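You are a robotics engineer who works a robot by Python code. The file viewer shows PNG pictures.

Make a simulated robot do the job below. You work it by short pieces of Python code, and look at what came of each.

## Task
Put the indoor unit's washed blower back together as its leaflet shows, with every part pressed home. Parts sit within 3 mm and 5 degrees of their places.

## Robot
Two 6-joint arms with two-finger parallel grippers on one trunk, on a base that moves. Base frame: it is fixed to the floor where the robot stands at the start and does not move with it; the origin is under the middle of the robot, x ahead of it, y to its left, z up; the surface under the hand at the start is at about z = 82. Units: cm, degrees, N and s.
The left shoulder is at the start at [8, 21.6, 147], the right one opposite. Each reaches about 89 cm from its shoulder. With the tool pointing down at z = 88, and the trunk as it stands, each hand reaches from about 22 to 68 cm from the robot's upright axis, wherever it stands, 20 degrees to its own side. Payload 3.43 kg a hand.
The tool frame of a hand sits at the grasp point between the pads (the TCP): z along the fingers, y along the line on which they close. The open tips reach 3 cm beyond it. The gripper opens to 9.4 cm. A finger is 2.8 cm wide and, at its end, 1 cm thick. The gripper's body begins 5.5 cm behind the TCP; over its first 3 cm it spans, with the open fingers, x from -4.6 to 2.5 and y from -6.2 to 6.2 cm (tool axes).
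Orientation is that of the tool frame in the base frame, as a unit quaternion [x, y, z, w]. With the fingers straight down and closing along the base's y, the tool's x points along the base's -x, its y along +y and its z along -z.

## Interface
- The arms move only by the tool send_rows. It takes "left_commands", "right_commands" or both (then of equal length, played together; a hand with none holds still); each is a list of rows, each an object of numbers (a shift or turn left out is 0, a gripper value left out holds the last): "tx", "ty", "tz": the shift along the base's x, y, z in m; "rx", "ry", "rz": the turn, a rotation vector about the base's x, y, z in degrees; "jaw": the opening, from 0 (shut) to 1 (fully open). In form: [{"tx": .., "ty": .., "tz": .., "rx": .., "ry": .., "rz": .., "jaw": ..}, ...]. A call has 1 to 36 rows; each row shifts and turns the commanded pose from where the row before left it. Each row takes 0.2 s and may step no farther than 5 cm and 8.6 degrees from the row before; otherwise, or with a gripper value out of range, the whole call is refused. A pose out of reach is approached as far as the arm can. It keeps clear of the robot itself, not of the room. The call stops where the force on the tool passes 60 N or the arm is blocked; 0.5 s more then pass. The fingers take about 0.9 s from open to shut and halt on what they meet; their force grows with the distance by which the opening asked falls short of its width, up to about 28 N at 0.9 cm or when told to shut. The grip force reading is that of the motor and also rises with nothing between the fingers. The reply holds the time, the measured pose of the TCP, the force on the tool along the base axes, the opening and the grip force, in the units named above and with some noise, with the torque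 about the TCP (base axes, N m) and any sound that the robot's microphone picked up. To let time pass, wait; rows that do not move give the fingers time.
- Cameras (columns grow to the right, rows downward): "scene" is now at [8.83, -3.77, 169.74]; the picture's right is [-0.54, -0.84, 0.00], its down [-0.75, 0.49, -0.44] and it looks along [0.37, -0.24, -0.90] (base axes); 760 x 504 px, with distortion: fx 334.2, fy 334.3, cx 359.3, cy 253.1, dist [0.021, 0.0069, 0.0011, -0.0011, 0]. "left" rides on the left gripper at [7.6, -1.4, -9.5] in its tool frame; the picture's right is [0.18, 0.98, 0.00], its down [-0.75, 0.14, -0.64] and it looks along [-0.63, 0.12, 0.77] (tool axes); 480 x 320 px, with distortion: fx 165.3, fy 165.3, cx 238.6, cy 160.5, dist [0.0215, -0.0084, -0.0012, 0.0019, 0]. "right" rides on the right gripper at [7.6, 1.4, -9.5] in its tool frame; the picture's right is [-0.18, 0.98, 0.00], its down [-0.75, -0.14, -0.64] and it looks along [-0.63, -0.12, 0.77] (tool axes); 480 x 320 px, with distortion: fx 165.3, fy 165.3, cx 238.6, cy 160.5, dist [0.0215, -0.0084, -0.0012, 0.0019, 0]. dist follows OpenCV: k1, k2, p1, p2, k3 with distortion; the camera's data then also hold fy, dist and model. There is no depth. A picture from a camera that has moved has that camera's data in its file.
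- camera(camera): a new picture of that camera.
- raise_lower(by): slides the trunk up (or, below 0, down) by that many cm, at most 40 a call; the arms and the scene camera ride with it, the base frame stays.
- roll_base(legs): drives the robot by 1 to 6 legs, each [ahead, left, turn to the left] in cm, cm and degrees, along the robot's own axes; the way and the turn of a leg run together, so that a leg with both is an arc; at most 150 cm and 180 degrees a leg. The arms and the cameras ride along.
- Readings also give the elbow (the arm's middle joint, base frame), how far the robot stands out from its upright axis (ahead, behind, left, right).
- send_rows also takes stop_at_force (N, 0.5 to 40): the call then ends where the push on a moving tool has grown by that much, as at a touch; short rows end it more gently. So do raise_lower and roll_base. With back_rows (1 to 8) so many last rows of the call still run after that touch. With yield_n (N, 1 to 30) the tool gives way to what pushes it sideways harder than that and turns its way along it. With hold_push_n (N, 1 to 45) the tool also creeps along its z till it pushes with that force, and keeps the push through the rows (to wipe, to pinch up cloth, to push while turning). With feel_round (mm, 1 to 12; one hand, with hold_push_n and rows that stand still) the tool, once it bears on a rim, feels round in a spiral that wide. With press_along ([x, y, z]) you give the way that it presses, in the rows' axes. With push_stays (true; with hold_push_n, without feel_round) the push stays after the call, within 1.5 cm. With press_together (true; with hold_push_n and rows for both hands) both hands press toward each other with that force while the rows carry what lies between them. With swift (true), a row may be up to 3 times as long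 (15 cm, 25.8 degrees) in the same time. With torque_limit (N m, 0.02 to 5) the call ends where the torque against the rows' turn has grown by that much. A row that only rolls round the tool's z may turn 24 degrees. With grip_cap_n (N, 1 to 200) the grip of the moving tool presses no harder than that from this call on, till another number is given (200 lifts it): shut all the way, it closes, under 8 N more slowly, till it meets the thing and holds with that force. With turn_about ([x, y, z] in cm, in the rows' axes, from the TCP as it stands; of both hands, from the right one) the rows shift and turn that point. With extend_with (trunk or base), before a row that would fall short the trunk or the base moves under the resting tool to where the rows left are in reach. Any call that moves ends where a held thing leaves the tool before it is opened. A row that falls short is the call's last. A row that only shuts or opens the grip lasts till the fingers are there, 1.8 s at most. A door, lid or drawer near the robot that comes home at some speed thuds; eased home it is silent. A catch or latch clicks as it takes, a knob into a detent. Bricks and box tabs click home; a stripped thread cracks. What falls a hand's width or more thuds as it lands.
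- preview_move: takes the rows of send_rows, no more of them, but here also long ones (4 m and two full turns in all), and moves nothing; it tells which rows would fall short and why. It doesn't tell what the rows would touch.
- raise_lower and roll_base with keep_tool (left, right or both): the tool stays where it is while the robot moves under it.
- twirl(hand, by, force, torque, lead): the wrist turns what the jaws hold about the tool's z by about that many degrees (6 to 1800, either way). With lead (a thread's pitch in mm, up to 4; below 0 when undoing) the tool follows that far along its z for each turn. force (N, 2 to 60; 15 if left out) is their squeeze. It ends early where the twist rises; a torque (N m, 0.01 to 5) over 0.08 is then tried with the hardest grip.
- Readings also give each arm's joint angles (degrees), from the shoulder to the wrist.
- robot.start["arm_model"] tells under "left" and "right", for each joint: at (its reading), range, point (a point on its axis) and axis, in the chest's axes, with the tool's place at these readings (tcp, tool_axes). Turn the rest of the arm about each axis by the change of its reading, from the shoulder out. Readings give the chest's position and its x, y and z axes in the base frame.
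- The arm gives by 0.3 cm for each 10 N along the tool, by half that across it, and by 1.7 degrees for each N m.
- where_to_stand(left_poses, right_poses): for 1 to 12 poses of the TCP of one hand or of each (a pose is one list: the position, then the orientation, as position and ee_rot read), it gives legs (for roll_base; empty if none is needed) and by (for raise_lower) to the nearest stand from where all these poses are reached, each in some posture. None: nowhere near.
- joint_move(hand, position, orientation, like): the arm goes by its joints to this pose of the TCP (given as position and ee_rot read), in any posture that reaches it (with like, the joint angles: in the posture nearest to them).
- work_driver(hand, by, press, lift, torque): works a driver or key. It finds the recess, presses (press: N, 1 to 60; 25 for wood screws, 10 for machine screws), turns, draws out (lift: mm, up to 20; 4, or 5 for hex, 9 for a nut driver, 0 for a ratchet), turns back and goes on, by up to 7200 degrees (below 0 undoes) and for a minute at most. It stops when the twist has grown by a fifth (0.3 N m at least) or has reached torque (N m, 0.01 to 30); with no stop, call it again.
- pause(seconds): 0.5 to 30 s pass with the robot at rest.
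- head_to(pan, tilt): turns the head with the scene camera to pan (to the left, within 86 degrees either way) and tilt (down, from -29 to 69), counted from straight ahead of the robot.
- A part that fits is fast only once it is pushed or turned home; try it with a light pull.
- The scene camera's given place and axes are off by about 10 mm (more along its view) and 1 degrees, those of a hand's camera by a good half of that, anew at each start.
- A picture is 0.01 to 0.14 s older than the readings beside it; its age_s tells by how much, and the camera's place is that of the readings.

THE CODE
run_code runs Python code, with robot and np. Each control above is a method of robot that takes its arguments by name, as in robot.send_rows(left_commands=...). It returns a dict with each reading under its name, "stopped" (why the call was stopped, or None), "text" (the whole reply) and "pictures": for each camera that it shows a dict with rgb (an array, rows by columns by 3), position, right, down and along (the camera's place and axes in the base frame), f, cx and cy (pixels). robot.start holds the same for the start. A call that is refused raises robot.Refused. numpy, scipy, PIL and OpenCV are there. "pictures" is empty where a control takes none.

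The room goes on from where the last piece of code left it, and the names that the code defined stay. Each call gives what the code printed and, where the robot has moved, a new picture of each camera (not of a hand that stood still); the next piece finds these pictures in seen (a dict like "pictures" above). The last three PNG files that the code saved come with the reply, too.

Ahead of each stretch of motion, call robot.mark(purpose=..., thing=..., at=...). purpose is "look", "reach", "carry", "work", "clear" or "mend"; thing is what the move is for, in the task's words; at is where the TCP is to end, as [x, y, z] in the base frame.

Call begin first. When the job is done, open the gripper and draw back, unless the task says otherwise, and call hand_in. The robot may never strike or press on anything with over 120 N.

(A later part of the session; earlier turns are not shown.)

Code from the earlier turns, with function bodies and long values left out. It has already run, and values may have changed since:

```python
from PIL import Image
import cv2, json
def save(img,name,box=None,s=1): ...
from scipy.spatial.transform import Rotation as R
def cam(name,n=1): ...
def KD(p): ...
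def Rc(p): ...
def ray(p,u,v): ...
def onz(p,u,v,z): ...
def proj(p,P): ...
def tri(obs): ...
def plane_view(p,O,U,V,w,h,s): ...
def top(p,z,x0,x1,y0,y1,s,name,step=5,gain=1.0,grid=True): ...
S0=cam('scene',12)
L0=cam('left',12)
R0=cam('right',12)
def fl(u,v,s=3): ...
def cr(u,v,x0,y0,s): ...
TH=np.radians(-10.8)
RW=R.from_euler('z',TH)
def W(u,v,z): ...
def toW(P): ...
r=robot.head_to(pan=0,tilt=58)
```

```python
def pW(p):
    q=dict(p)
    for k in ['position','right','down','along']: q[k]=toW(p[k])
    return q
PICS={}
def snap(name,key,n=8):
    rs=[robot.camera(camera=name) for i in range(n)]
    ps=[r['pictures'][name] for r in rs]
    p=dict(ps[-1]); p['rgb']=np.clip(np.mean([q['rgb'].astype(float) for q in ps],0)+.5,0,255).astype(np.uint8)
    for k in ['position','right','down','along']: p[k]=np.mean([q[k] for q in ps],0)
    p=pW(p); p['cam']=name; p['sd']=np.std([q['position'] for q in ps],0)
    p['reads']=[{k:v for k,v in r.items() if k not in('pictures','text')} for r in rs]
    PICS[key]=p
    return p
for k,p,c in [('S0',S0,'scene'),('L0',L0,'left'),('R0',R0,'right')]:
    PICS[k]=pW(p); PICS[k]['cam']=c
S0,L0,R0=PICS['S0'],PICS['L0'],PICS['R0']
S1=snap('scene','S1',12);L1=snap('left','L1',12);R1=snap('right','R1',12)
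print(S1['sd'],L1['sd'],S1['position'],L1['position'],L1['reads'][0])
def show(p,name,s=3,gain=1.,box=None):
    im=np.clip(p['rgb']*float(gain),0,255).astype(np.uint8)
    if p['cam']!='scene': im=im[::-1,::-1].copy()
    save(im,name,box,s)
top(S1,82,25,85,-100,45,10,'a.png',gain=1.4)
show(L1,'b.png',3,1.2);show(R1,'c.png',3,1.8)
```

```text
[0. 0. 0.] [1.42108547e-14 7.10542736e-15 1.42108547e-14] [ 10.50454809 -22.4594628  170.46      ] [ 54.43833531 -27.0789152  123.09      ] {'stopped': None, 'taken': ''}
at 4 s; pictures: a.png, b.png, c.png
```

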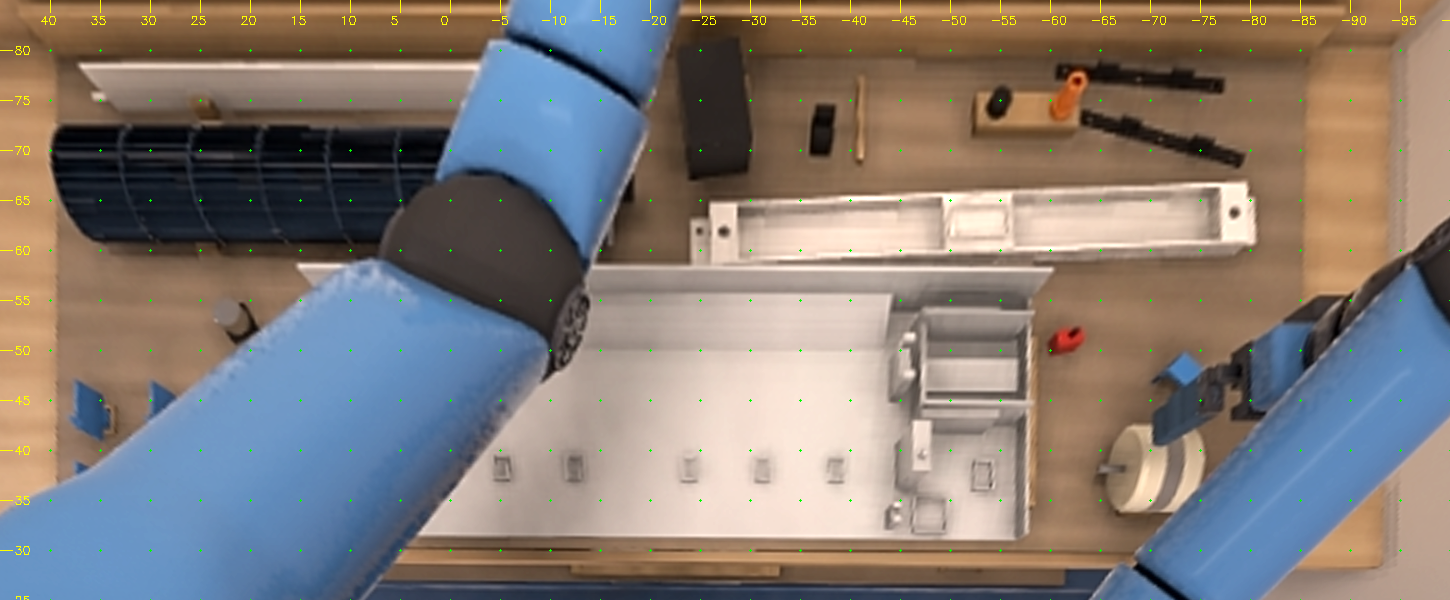

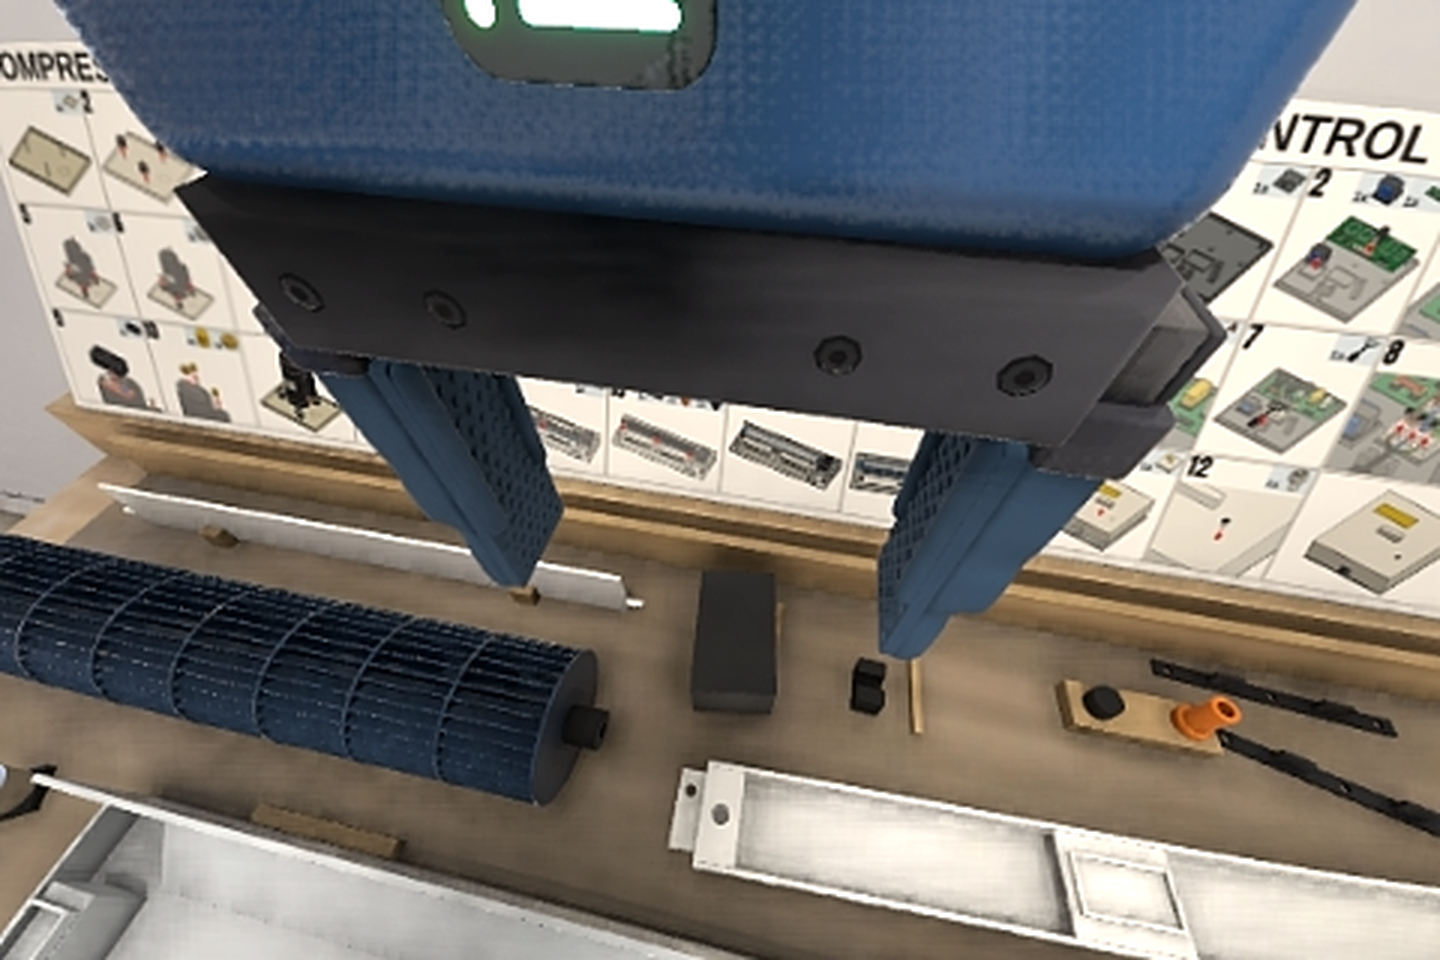

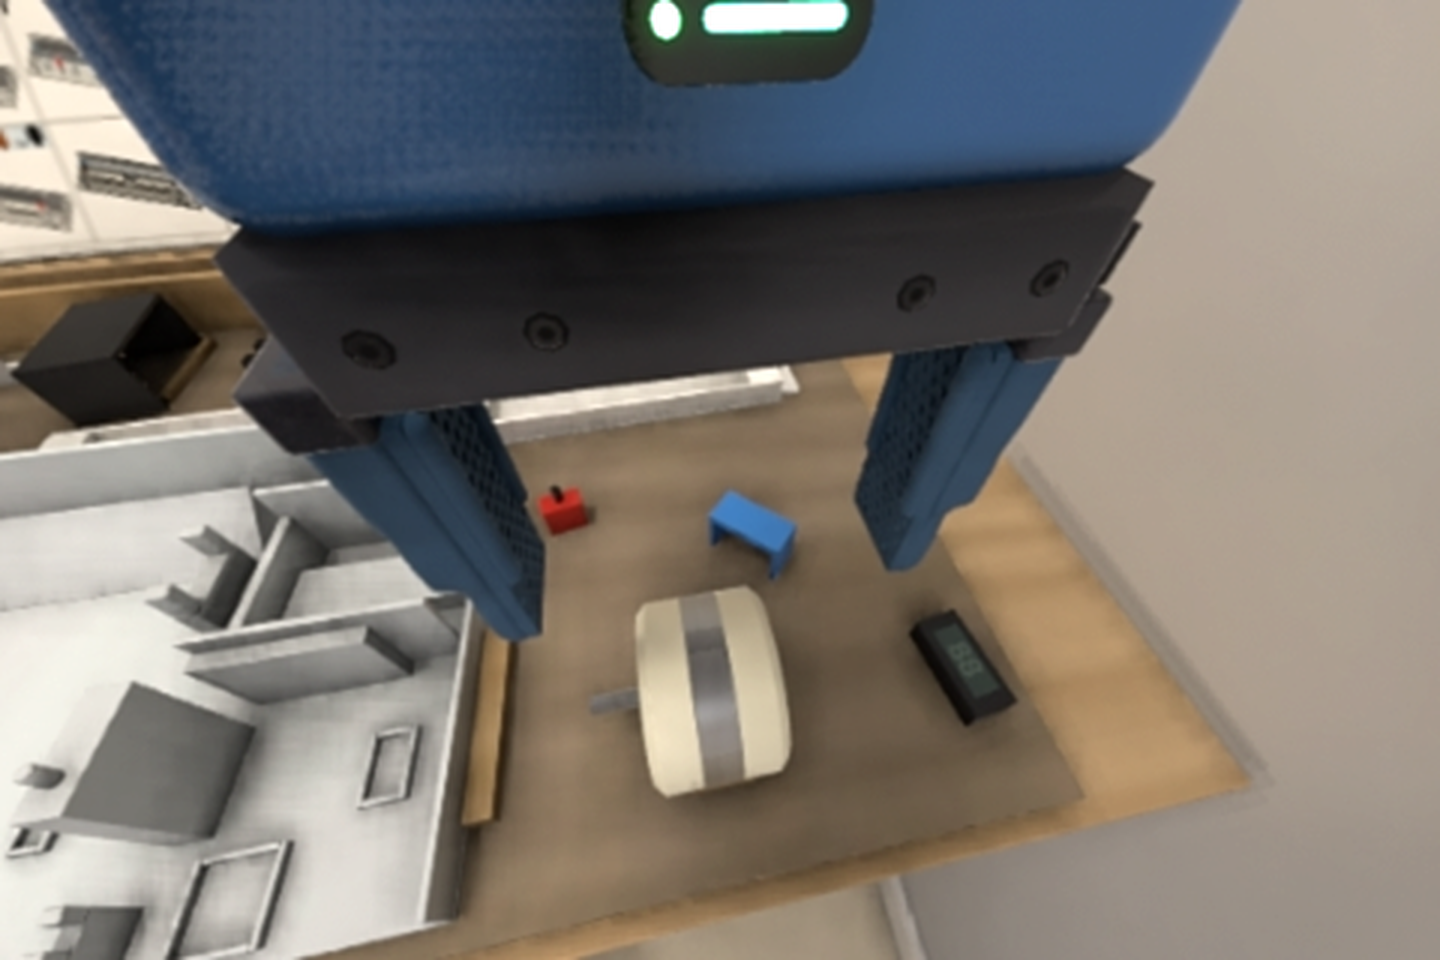

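```python
from scipy.optimize import least_squares
from scipy.spatial.transform import Slerp
AM=robot.start['arm_model']
ST={}
def upd(r):
    for k,v in r.items():
        if k not in('pictures',): ST[k]=v
upd(r)
def pose(h): return toW(ST[h+'_position']), RW.inv()*R.from_quat(ST[h+'_ee_rot'])
RD=R.from_quat([0,1,0,0])
def ori(yaw=0,pitch=0,spin=0,roll=0):
    return R.from_euler('z',yaw,degrees=True)*R.from_euler('x',roll,degrees=True)*R.from_euler('y',-pitch,degrees=True)*R.from_euler('z',spin,degrees=True)*RD
def fk(h,q):
    m=AM[h]; Rm=np.eye(3); t=np.zeros(3); pts=[]
    for i in range(7):
        a=np.array(m['axis'][i]); p=np.array(m['point'][i]); pts.append(Rm@p+t)
        if i==2: continue
        Ri=R.from_rotvec(a/np.linalg.norm(a)*np.radians(q[i]-m['at'][i])).as_matrix()
        t=t+Rm@(p-Ri@p); Rm=Rm@Ri
    return Rm@np.array(m['tcp'])+t, Rm@np.array(m['tool_axes']).T, pts
def chest():
    return toW(ST['chest position']), RW.inv().as_matrix()@np.array(ST['chest axes']).T
def ik(h,P,Q,cp=None,q0=None):
    c,Rch=chest()
    if cp is not None: c=np.array(cp,float)
    Pc=Rch.T@(np.array(P)-c); Qc=Rch.T@Q.as_matrix()
    idx=[0,1,3,4,5,6]; rg=np.array(AM[h]['range'])[idx]
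    q=np.array(ST[h+'_joint angles'] if q0 is None else q0,float)
    def f(x):
        q[idx]=x; p,Rm,_=fk(h,q)
        return np.r_[p-Pc,20*R.from_matrix(Rm@Qc.T).as_rotvec()]
    s=least_squares(f,np.clip(q[idx],rg[:,0]+.1,rg[:,1]-.1),bounds=(rg[:,0],rg[:,1]))
    q[idx]=s.x
    return np.round(q,1),round(float(np.linalg.norm(s.fun)),2),np.round(Rch@fk(h,q)[2][3]+c,1)
print(pose('left')[0],pose('right')[0],chest())
print(ik('left',*pose('left')))
sift=cv2.SIFT_create(contrastThreshold=0.02)
def feats(p,s=3):
    g=cv2.resize(cv2.cvtColor(p['rgb'],cv2.COLOR_RGB2GRAY),None,fx=s,fy=s,interpolation=cv2.INTER_CUBIC)
    k,d=sift.detectAndCompute(g,None)
    return (np.array([a.pt for a in k])+.5)/s-.5,d
def match(p,q,ratio=.75):
    a,da=feats(p);b,db=feats(q)
    m=cv2.BFMatcher().knnMatch(da,db,k=2)
    m=[x for x,y in m if x.distance<ratio*y.distance]
    return np.array([a[x.queryIdx] for x in m]),np.array([b[x.trainIdx] for x in m])
for A,B in [(S0,S1),(L1,S1),(L0,S0),(L0,L1)]:
    a,b=match(A,B); X=[]
    for u,v in zip(a,b):
        x,e=tri([(A,*u),(B,*v)])
        if np.abs(e).max()<8 and x[0]>75 and x[0]<110 and 90<x[2]<130: X.append(x)
    X=np.array(X)
    if len(X)>5:
        c=np.polyfit(X[:,2]-104,X[:,0],1); print(len(X),c,np.median(X[:,0]-0.7*(X[:,2]-104)),np.std(X[:,0]-np.polyval(c,X[:,2]-104)))
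```

```text
[ 62.15400406 -25.73941685 113.65      ] [ 36.92882845 -66.25376389  99.92      ] (array([-1.16436762e-01, -2.23374762e+01,  1.47040000e+02]), array([[ 1.00001720e+00,  4.29147697e-03,  2.33933713e-04],
       [-4.29147697e-03,  1.00001720e+00, -1.58981187e-04],
       [-3.00000000e-04,  2.00000000e-04,  1.00000000e+00]]))
(array([ -24.5,   47. ,    0. ,   66.2,    0. , -113.2,   24.4]), 0.0, array([ 34.3, -12.9, 125. ]))
657 [ 0.55686433 88.54009014] 87.9686190907434 1.944126979201312
219 [ 0.63415755 91.22732276] 91.66860110235999 3.4647034942557062
16 [ 0.75750099 88.70477656] 89.75062055347647 3.608818517979575
25 [ 0.54940882 87.38869324] 89.17194379057294 0.2141388714882606
at 4 s; pictures: none, as the robot has not moved
```

```python
def path(h,wps,v=4.0,w=7.5,rad=4.0,n=None,ease=True):
    # wps: list of (P,Q or None,jaw cm or None); returns poses per row
    P0,Q0=pose(h); Ps=[P0];Qs=[Q0];Js=[JAW[h]]
    for wp in wps:
        Ps.append(np.array(wp[0],float)); Qs.append(wp[1] if len(wp)>1 and wp[1] is not None else Qs[-1]); Js.append(wp[2] if len(wp)>2 and wp[2] is not None else Js[-1])
    m=len(Ps)-1; Ps=np.array(Ps); t=np.linspace(0,m,200*m+1)
    X=np.array([np.interp(t,np.arange(m+1),Ps[:,i]) for i in range(3)]).T
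    Ls=np.linalg.norm(np.diff(Ps,axis=0),axis=1)
    for k in range(1,m):
        d=min(rad,.45*Ls[k-1],.45*Ls[k])
        if d<1e-3: continue
        ta=k-d/Ls[k-1]; tb=k+d/Ls[k]; A=Ps[k]+(Ps[k-1]-Ps[k])*d/Ls[k-1]; B=Ps[k]+(Ps[k+1]-Ps[k])*d/Ls[k]
        i=(t>=ta)&(t<=tb); s=np.interp(t[i],[ta,k,tb],[0,.5,1])[:,None]
        X[i]=(1-s)**2*A+2*s*(1-s)*Ps[k]+s*s*B
    sl=Slerp(np.arange(m+1),R.concatenate(Qs)); Qd=sl(t); J=np.interp(t,np.arange(m+1),Js)
    vv=np.array(v if np.ndim(v) else [v]*m,float)[np.minimum(t[:-1].astype(int),m-1)]
    c=np.maximum(np.linalg.norm(np.diff(X,axis=0),axis=1)/vv,np.degrees((Qd[1:]*Qd[:-1].inv()).magnitude())/w)+1e-7
    C=np.r_[0,np.cumsum(c)]
    N=max(1,int(np.ceil(C[-1]+(0.9 if ease and C[-1]>1.5 else 0)))) if n is None else n
    wt=np.ones(N)
    if ease and N>=3: wt[0]=.55; wt[-1]=.55
    tt=np.interp(np.cumsum(wt)/wt.sum()*C[-1],C,t)
    out=[(np.array([np.interp(x,t,X[:,i]) for i in range(3)]),sl(min(x,m)),float(np.interp(x,t,J))) for x in tt]
    return out
def torows(h,ps):
    P,Q=pose(h); rows=[]
    for p,q,j in ps:
        d=RW.apply(p-P)/100; rv=RW.apply((q*Q.inv()).as_rotvec(degrees=True))
        row=dict(tx=float(d[0]),ty=float(d[1]),tz=float(d[2]),rx=float(rv[0]),ry=float(rv[1]),rz=float(rv[2]))
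        if j is not None and (abs(j-JAW[h])>1e-4 or any('jaw' in x for x in rows)): row['jaw']=float(np.clip(j/9.4,0,1))
        rows.append(row); P,Q=p,q
    return rows
JAW={'left':9.4,'right':9.4}
def eul(Q):
    # yaw, pitch (forward), roll of the tool in W
    a=(Q*RD.inv()).as_euler('ZYX',degrees=True); return np.round([a[0],-a[1],a[2]],1)
def rep(r,hs=('left','right')):
    print('t',r['time'],'stopped:',r['stopped'])
    for h in hs:
        P,Q=pose(h); print(' ',h,np.round(P,2),'ypr',eul(Q),'F',np.round(toW(ST[h+'_force']),1),'M',np.round(toW(ST[h+'_moment']),2),'w',ST[h+'_width'],'gf',ST[h+'_gripper_force'],'q',ST[h+'_joint angles'])
    known=('time','left_','right_','trunk travel','robot x','stands out','chest','head pan')
    for l in r['text'].split('\n'):
        if not l.startswith(known): print('  >>',l)
LOG=[]
def send(rows,**kw):
    r=robot.send_rows(**{h+'_commands':x for h,x in rows.items()},**kw); upd(r); LOG.append({k:v for k,v in r.items() if k!='pictures'})
    for h,x in rows.items():
        for row in x:
            if 'jaw' in row: JAW[h]=row['jaw']*9.4
    rep(r,tuple(rows)); return r
def go(h,wps,v=4.0,w=7.5,rad=4.0,pre=False,tail=0,ease=True,**kw):
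    rows=torows(h,path(h,wps,v,w,rad,ease=ease))+[{'tx':0.}]*tail
    if pre: print(len(rows),robot.preview_move(**{h+'_commands':rows})['text']); return
    return send({h:rows},**kw)
def go2(lw,rw,v=4.0,w=7.5,rad=4.0,pre=False,**kw):
    vl,vr=(v if isinstance(v,tuple) else (v,v))
    n=max(len(path('left',lw,vl,w,rad)),len(path('right',rw,vr,w,rad)))
    rows={'left':torows('left',path('left',lw,vl,w,rad,n)),'right':torows('right',path('right',rw,vr,w,rad,n))}
    if pre: print(n,robot.preview_move(**{h+'_commands':x for h,x in rows.items()})['text']); return
    return send(rows,**kw)
def mark(p,t,P): robot.mark(purpose=p,thing=t,at=[round(float(a),1) for a in W(*P)])
CAMP={'left':np.array([7.6,-1.4,-9.5]),'right':np.array([7.6,1.4,-9.5])}
Qv=ori(0,52,-10.5)
for c in [(66.1,-21,105),(70.7,-21,113),(75,-19,121)]:
    P=np.array(c)-Qv.apply(CAMP['left']); print(P,ik('left',P,Qv))
    tips=[P+Qv.apply([x,y,3]) for x in(-1.4,1.4) for y in(-5.7,5.7)]
    print([round((87.4+0.57*(t[2]-104)-t[0])*.87,1) for t in tips])
go('left',[(np.array((75,-19,121))-Qv.apply(CAMP['left']),Qv)],pre=True)
```

```text
[ 78.34385218 -21.00843312 105.24085831] (array([-20.2,  40.1,   0. ,  49.7, -24.2, -42.2,  20.8]), 0.0, array([ 32.5,  -9.9, 121.7]))
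[np.float64(5.5), np.float64(5.2), np.float64(5.9), np.float64(5.6)]
[ 82.94385218 -21.00843312 113.24085831] (array([-18.7,  50.4,   0. ,  44.6, -20.7, -46.5,  16. ]), 0.0, array([ 36.6, -10.6, 126.8]))
[np.float64(5.4), np.float64(5.1), np.float64(5.8), np.float64(5.5)]
[ 87.24385218 -19.00843312 121.24085831] (array([-15.8,  62.1,   0. ,  35.5, -17.1, -48. ,  11.2]), 0.0, array([ 40.4, -10.1, 133.4]))
[np.float64(5.7), np.float64(5.4), np.float64(6.1), np.float64(5.8)]
8 every row is in reach
at 4 s; pictures: scene
```

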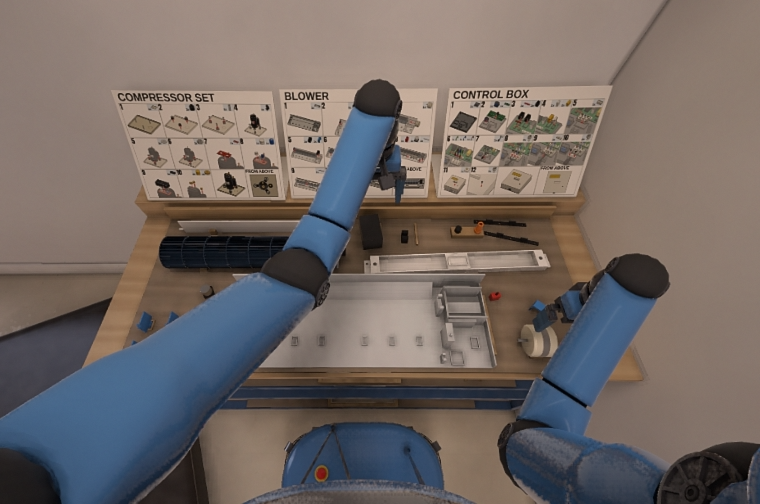

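```python
P=np.array((74.5,-19.5,121))-Qv.apply(CAMP['left'])
mark('look','leaflet',P)
go('left',[(P,Qv)],v=3.5,w=7)
L2=snap('left','L2',10)
show(L2,'a.png',3)
```

```text
t 6.3 stopped: None
  left [ 86.8  -19.41 121.29] ypr [-16.7  50.9  13.3] F [-0.7 -0.2 -0.6] M [-0.01  0.01 -0.03] w 9.43 gf 0.0 q [-16.2, 60.9, 0.0, 38.1, -17.1, -49.3, 11.1]
  >> left joints allow a turn about the tool's z of: [180.0, -160.0]
at 6 s; pictures: scene, left, a.png
```

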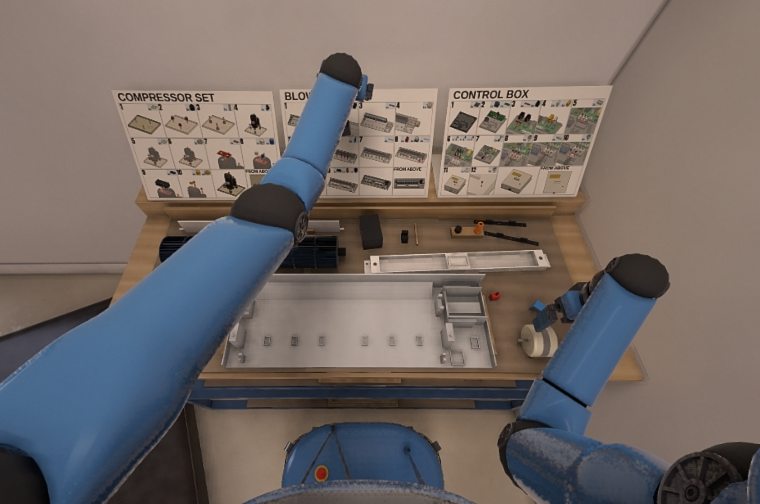

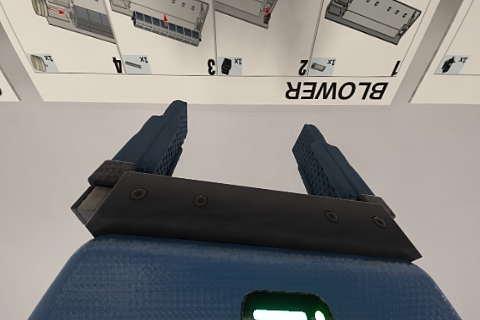

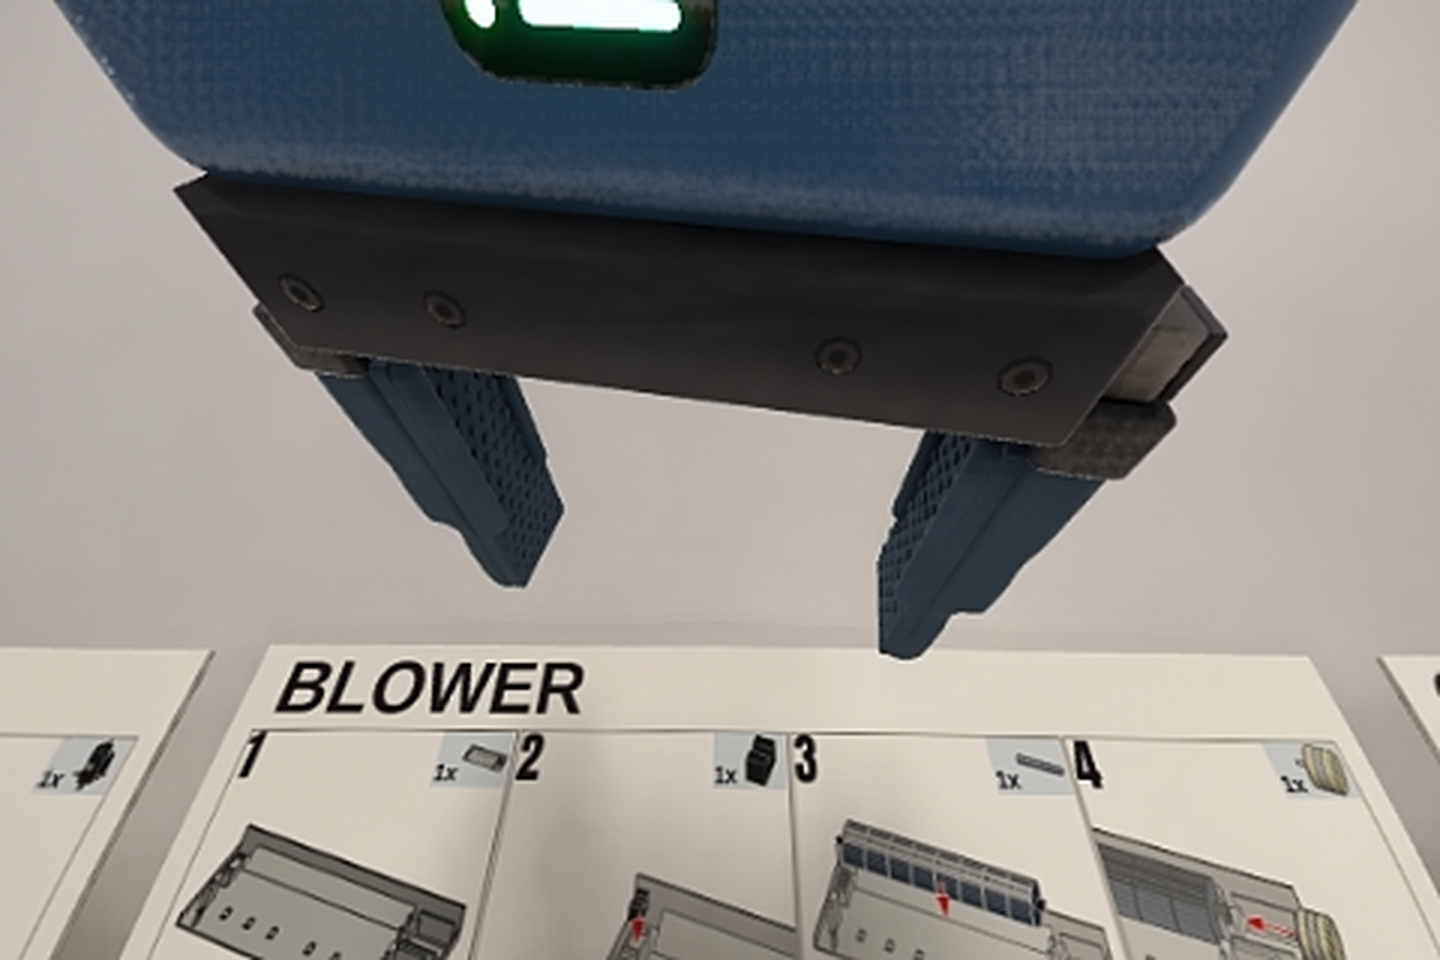

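```python
UP=np.array([.5,0,.866])
def leaf(p,name,s0=20,s1=-18,v0=0,v1=-46,s=30,gain=1.15,u0=87.6):
    im=plane_view(p,np.array([u0,v0,104])+UP*s0,[0,-1,0],-UP,v0-v1,s0-s1,s)
    im=np.clip(im*float(gain),0,255).astype(np.uint8)
    if name: Image.fromarray(im).save(name)
    return im
P=np.array((74.5,-21,121))-UP*9.5-Qv.apply(CAMP['left'])
mark('look','leaflet',P)
go('left',[(P,Qv)],v=3.5,w=7)
L3=snap('left','L3',10)
show(L3,'a.png',3)
leaf(L3,'b.png',16,-6)
```

```text
t 7.5 stopped: None
  left [ 81.83 -20.86 113.33] ypr [-17.   51.   13.3] F [ 0.4 -0.1  0.1] M [-0.04 -0.03 -0.01] w 9.43 gf 0.1 q [-18.9, 46.9, 0.0, 51.6, -19.8, -49.6, 14.7]
  >> left joints allow a turn about the tool's z of: [180.0, -150.0]
at 7 s; pictures: scene, left, a.png, b.png
```

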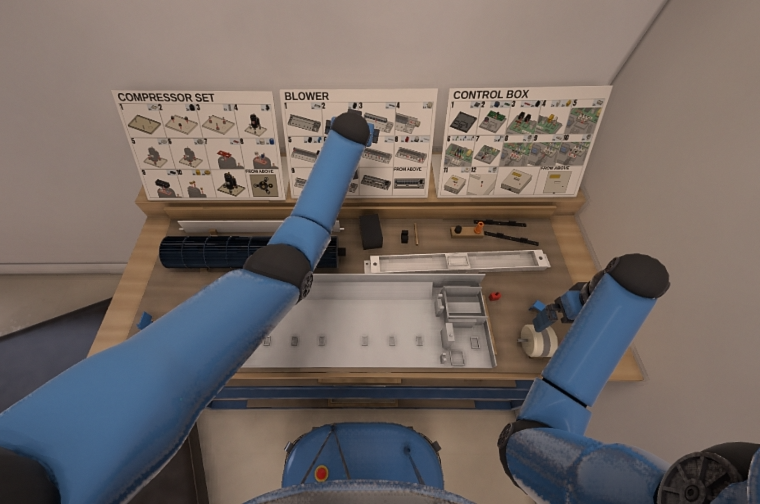

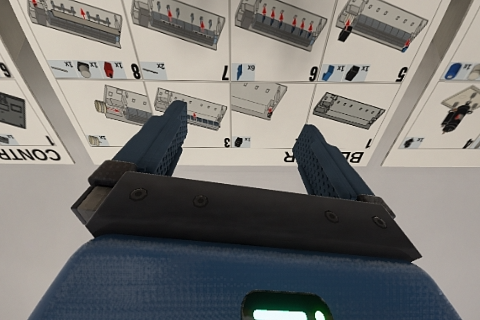

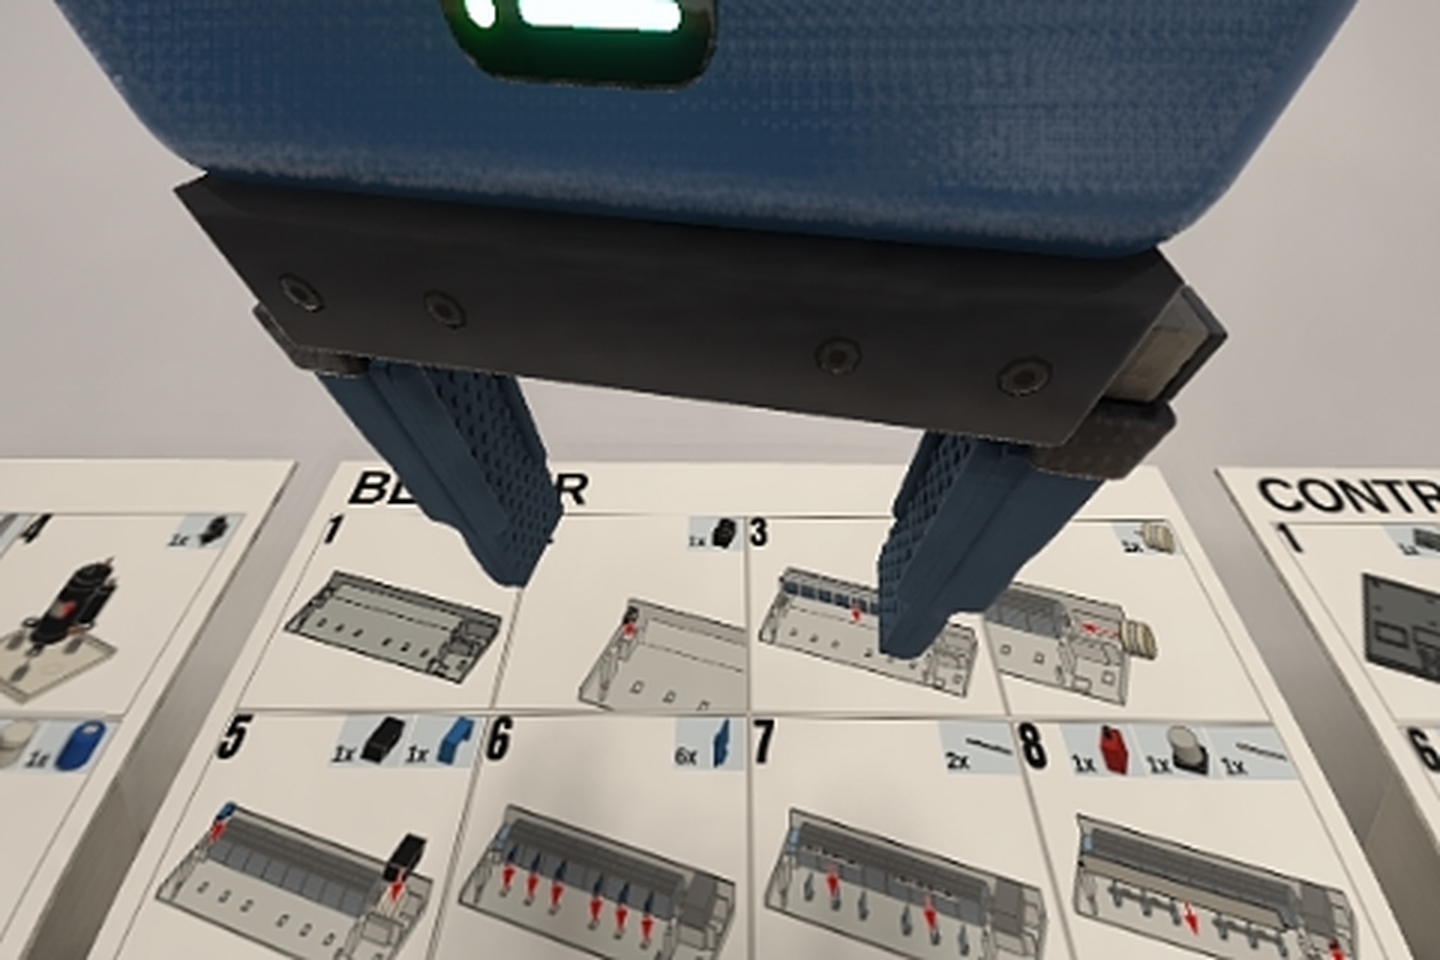

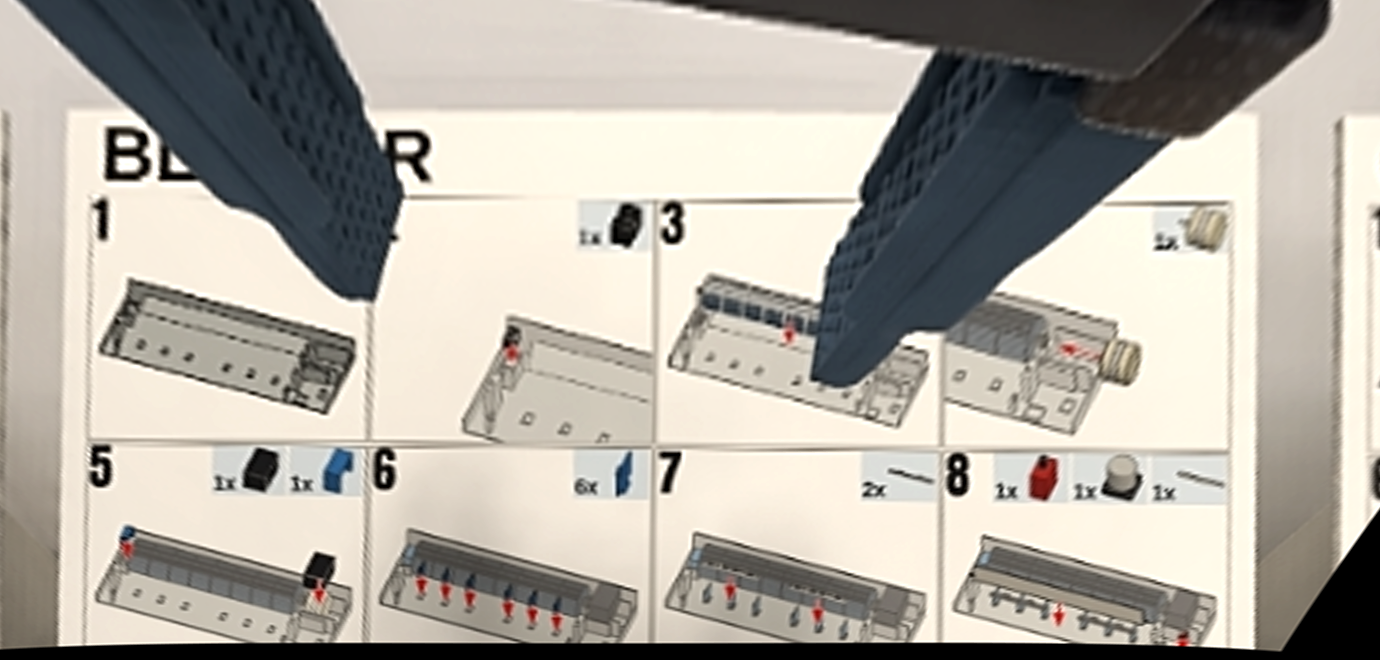

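```python
show(L3,'c.png',6,1.1,(240,235,480,320))
NN=np.array([-.866,0,.5])
P=np.array((74.5,-25,121))-UP*18.8-NN*1.5-Qv.apply(CAMP['left'])
mark('look','leaflet',P)
go('left',[(P,Qv)],v=3.5,w=7)
L4=snap('left','L4',12)
leaf(L4,'a.png',0,-16,-2,-23,60)
leaf(L4,'b.png',0,-16,-21,-43,60)
```

```text
t 8.8 stopped: None
  left [ 78.97 -25.14 103.91] ypr [-16.5  50.5  12.8] F [-0.5  1.2 -0.8] M [-0.02  0.01  0.  ] w 9.43 gf 0.0 q [-23.6, 47.5, 0.0, 33.7, -32.1, -36.4, 31.7]
  >> left joints allow a turn about the tool's z of: [200.0, -140.0]
at 9 s; pictures: scene, left, c.png, a.png, b.png
```

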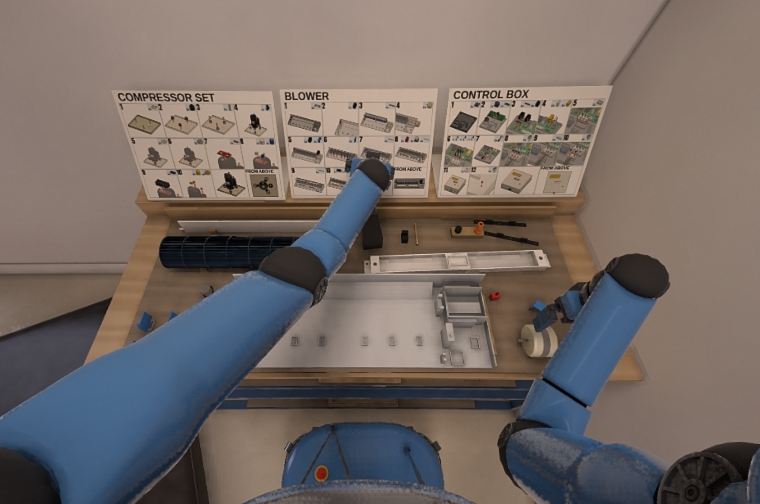

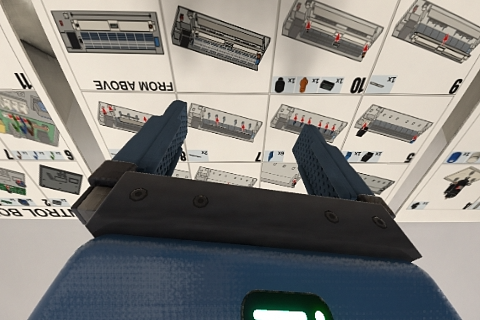

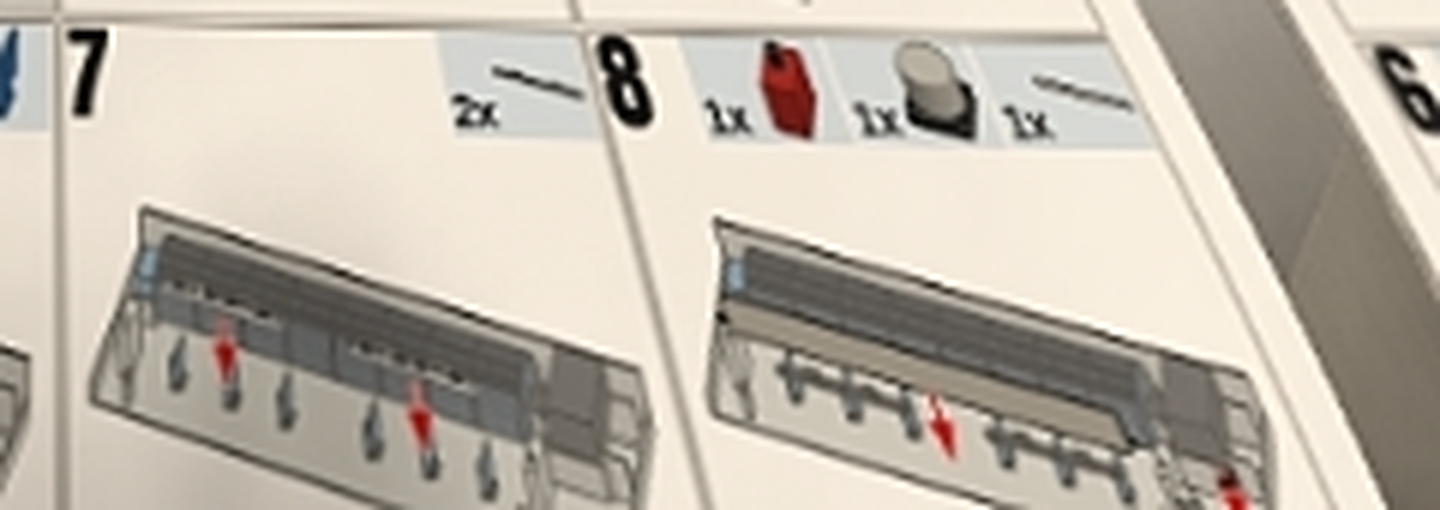

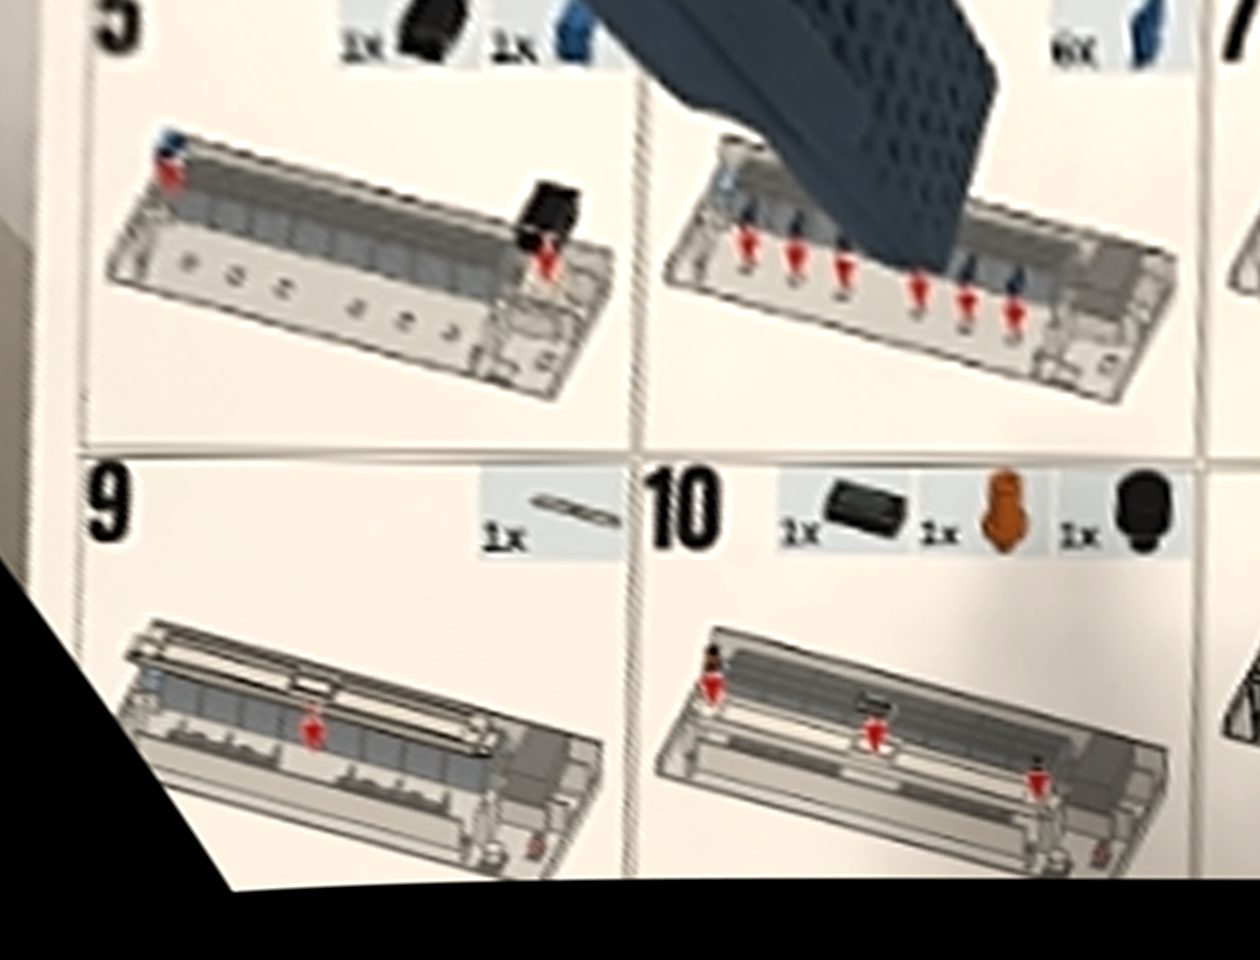

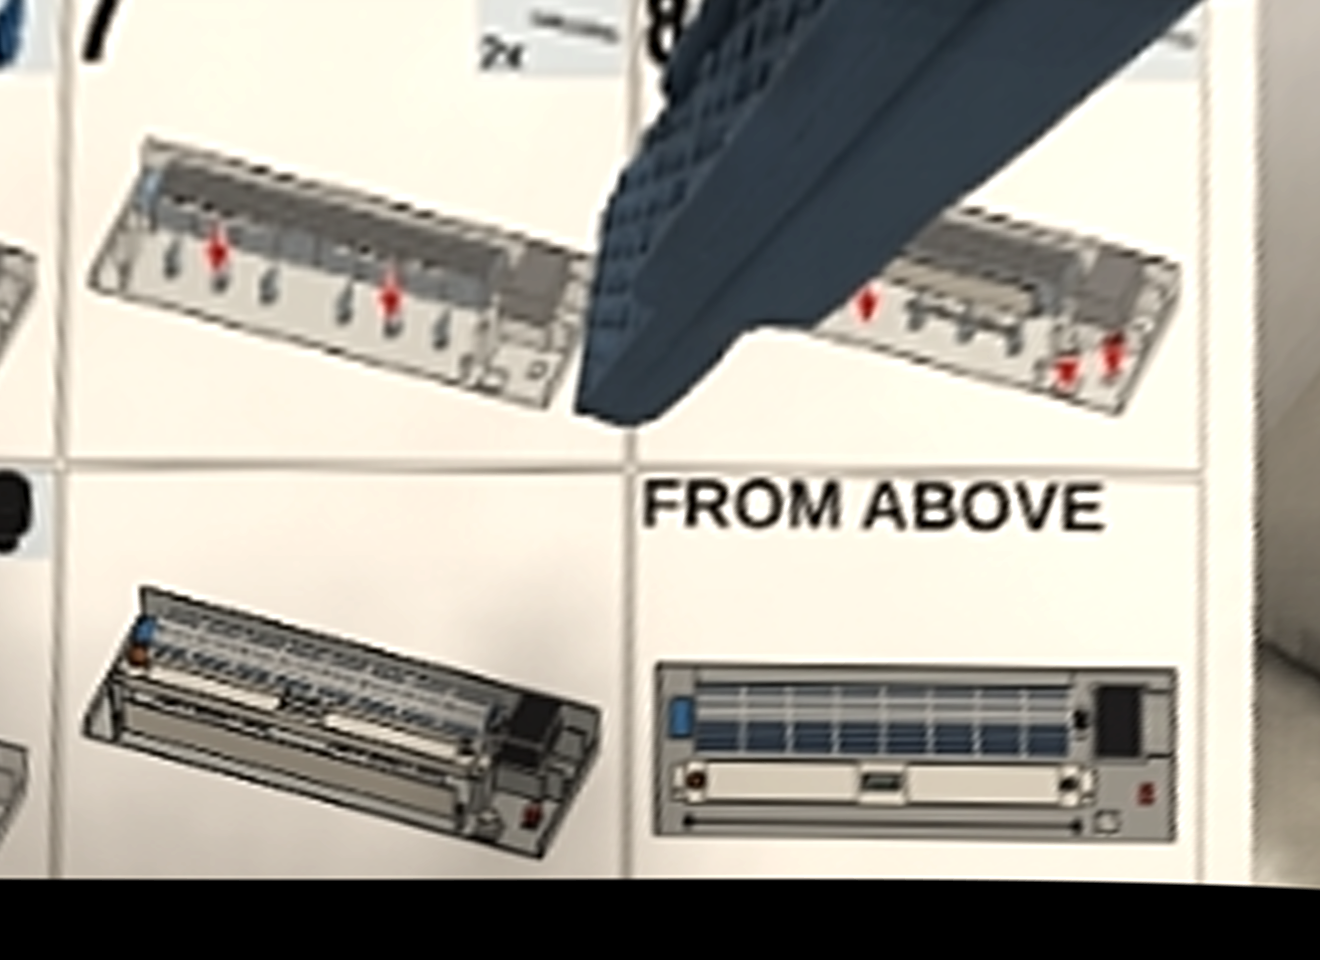

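```python
show(L4,'a.png',7,1.1,(200,245,440,320))
ims=[leaf(L2,None,9.4,7.4,-19,-22.3,120),leaf(L3,None,1.2,-0.8,-6.5,-12.5,120),leaf(L3,None,1.2,-0.8,-19.5,-22,120)]
ims2=[leaf(L3,None,1.2,-0.8,-29,-41,120)]
ims3=[leaf(L4,None,-7.5,-9.5,-10,-22,120)]
def stack(rows):
    rs=[np.hstack([x[:min(y.shape[0] for y in r)] for x in r]) for r in rows]; w=max(r.shape[1] for r in rs)
    return np.vstack([np.pad(r,((0,0),(0,w-r.shape[1]),(0,0))) for r in rs])
g=lambda im:(255*(im/255.)**.6).astype(np.uint8)
Image.fromarray(g(stack([ims,ims2,ims3]))).save('b.png')
Image.fromarray(stack([[leaf(L3,None,-1.5,-5.6,-12,-22,140,1.1)],[leaf(L3,None,-1.5,-5.6,-31,-41,140,1.1)]])).save('c.png')
```

```text
at 9 s; pictures: a.png, b.png, c.png
```

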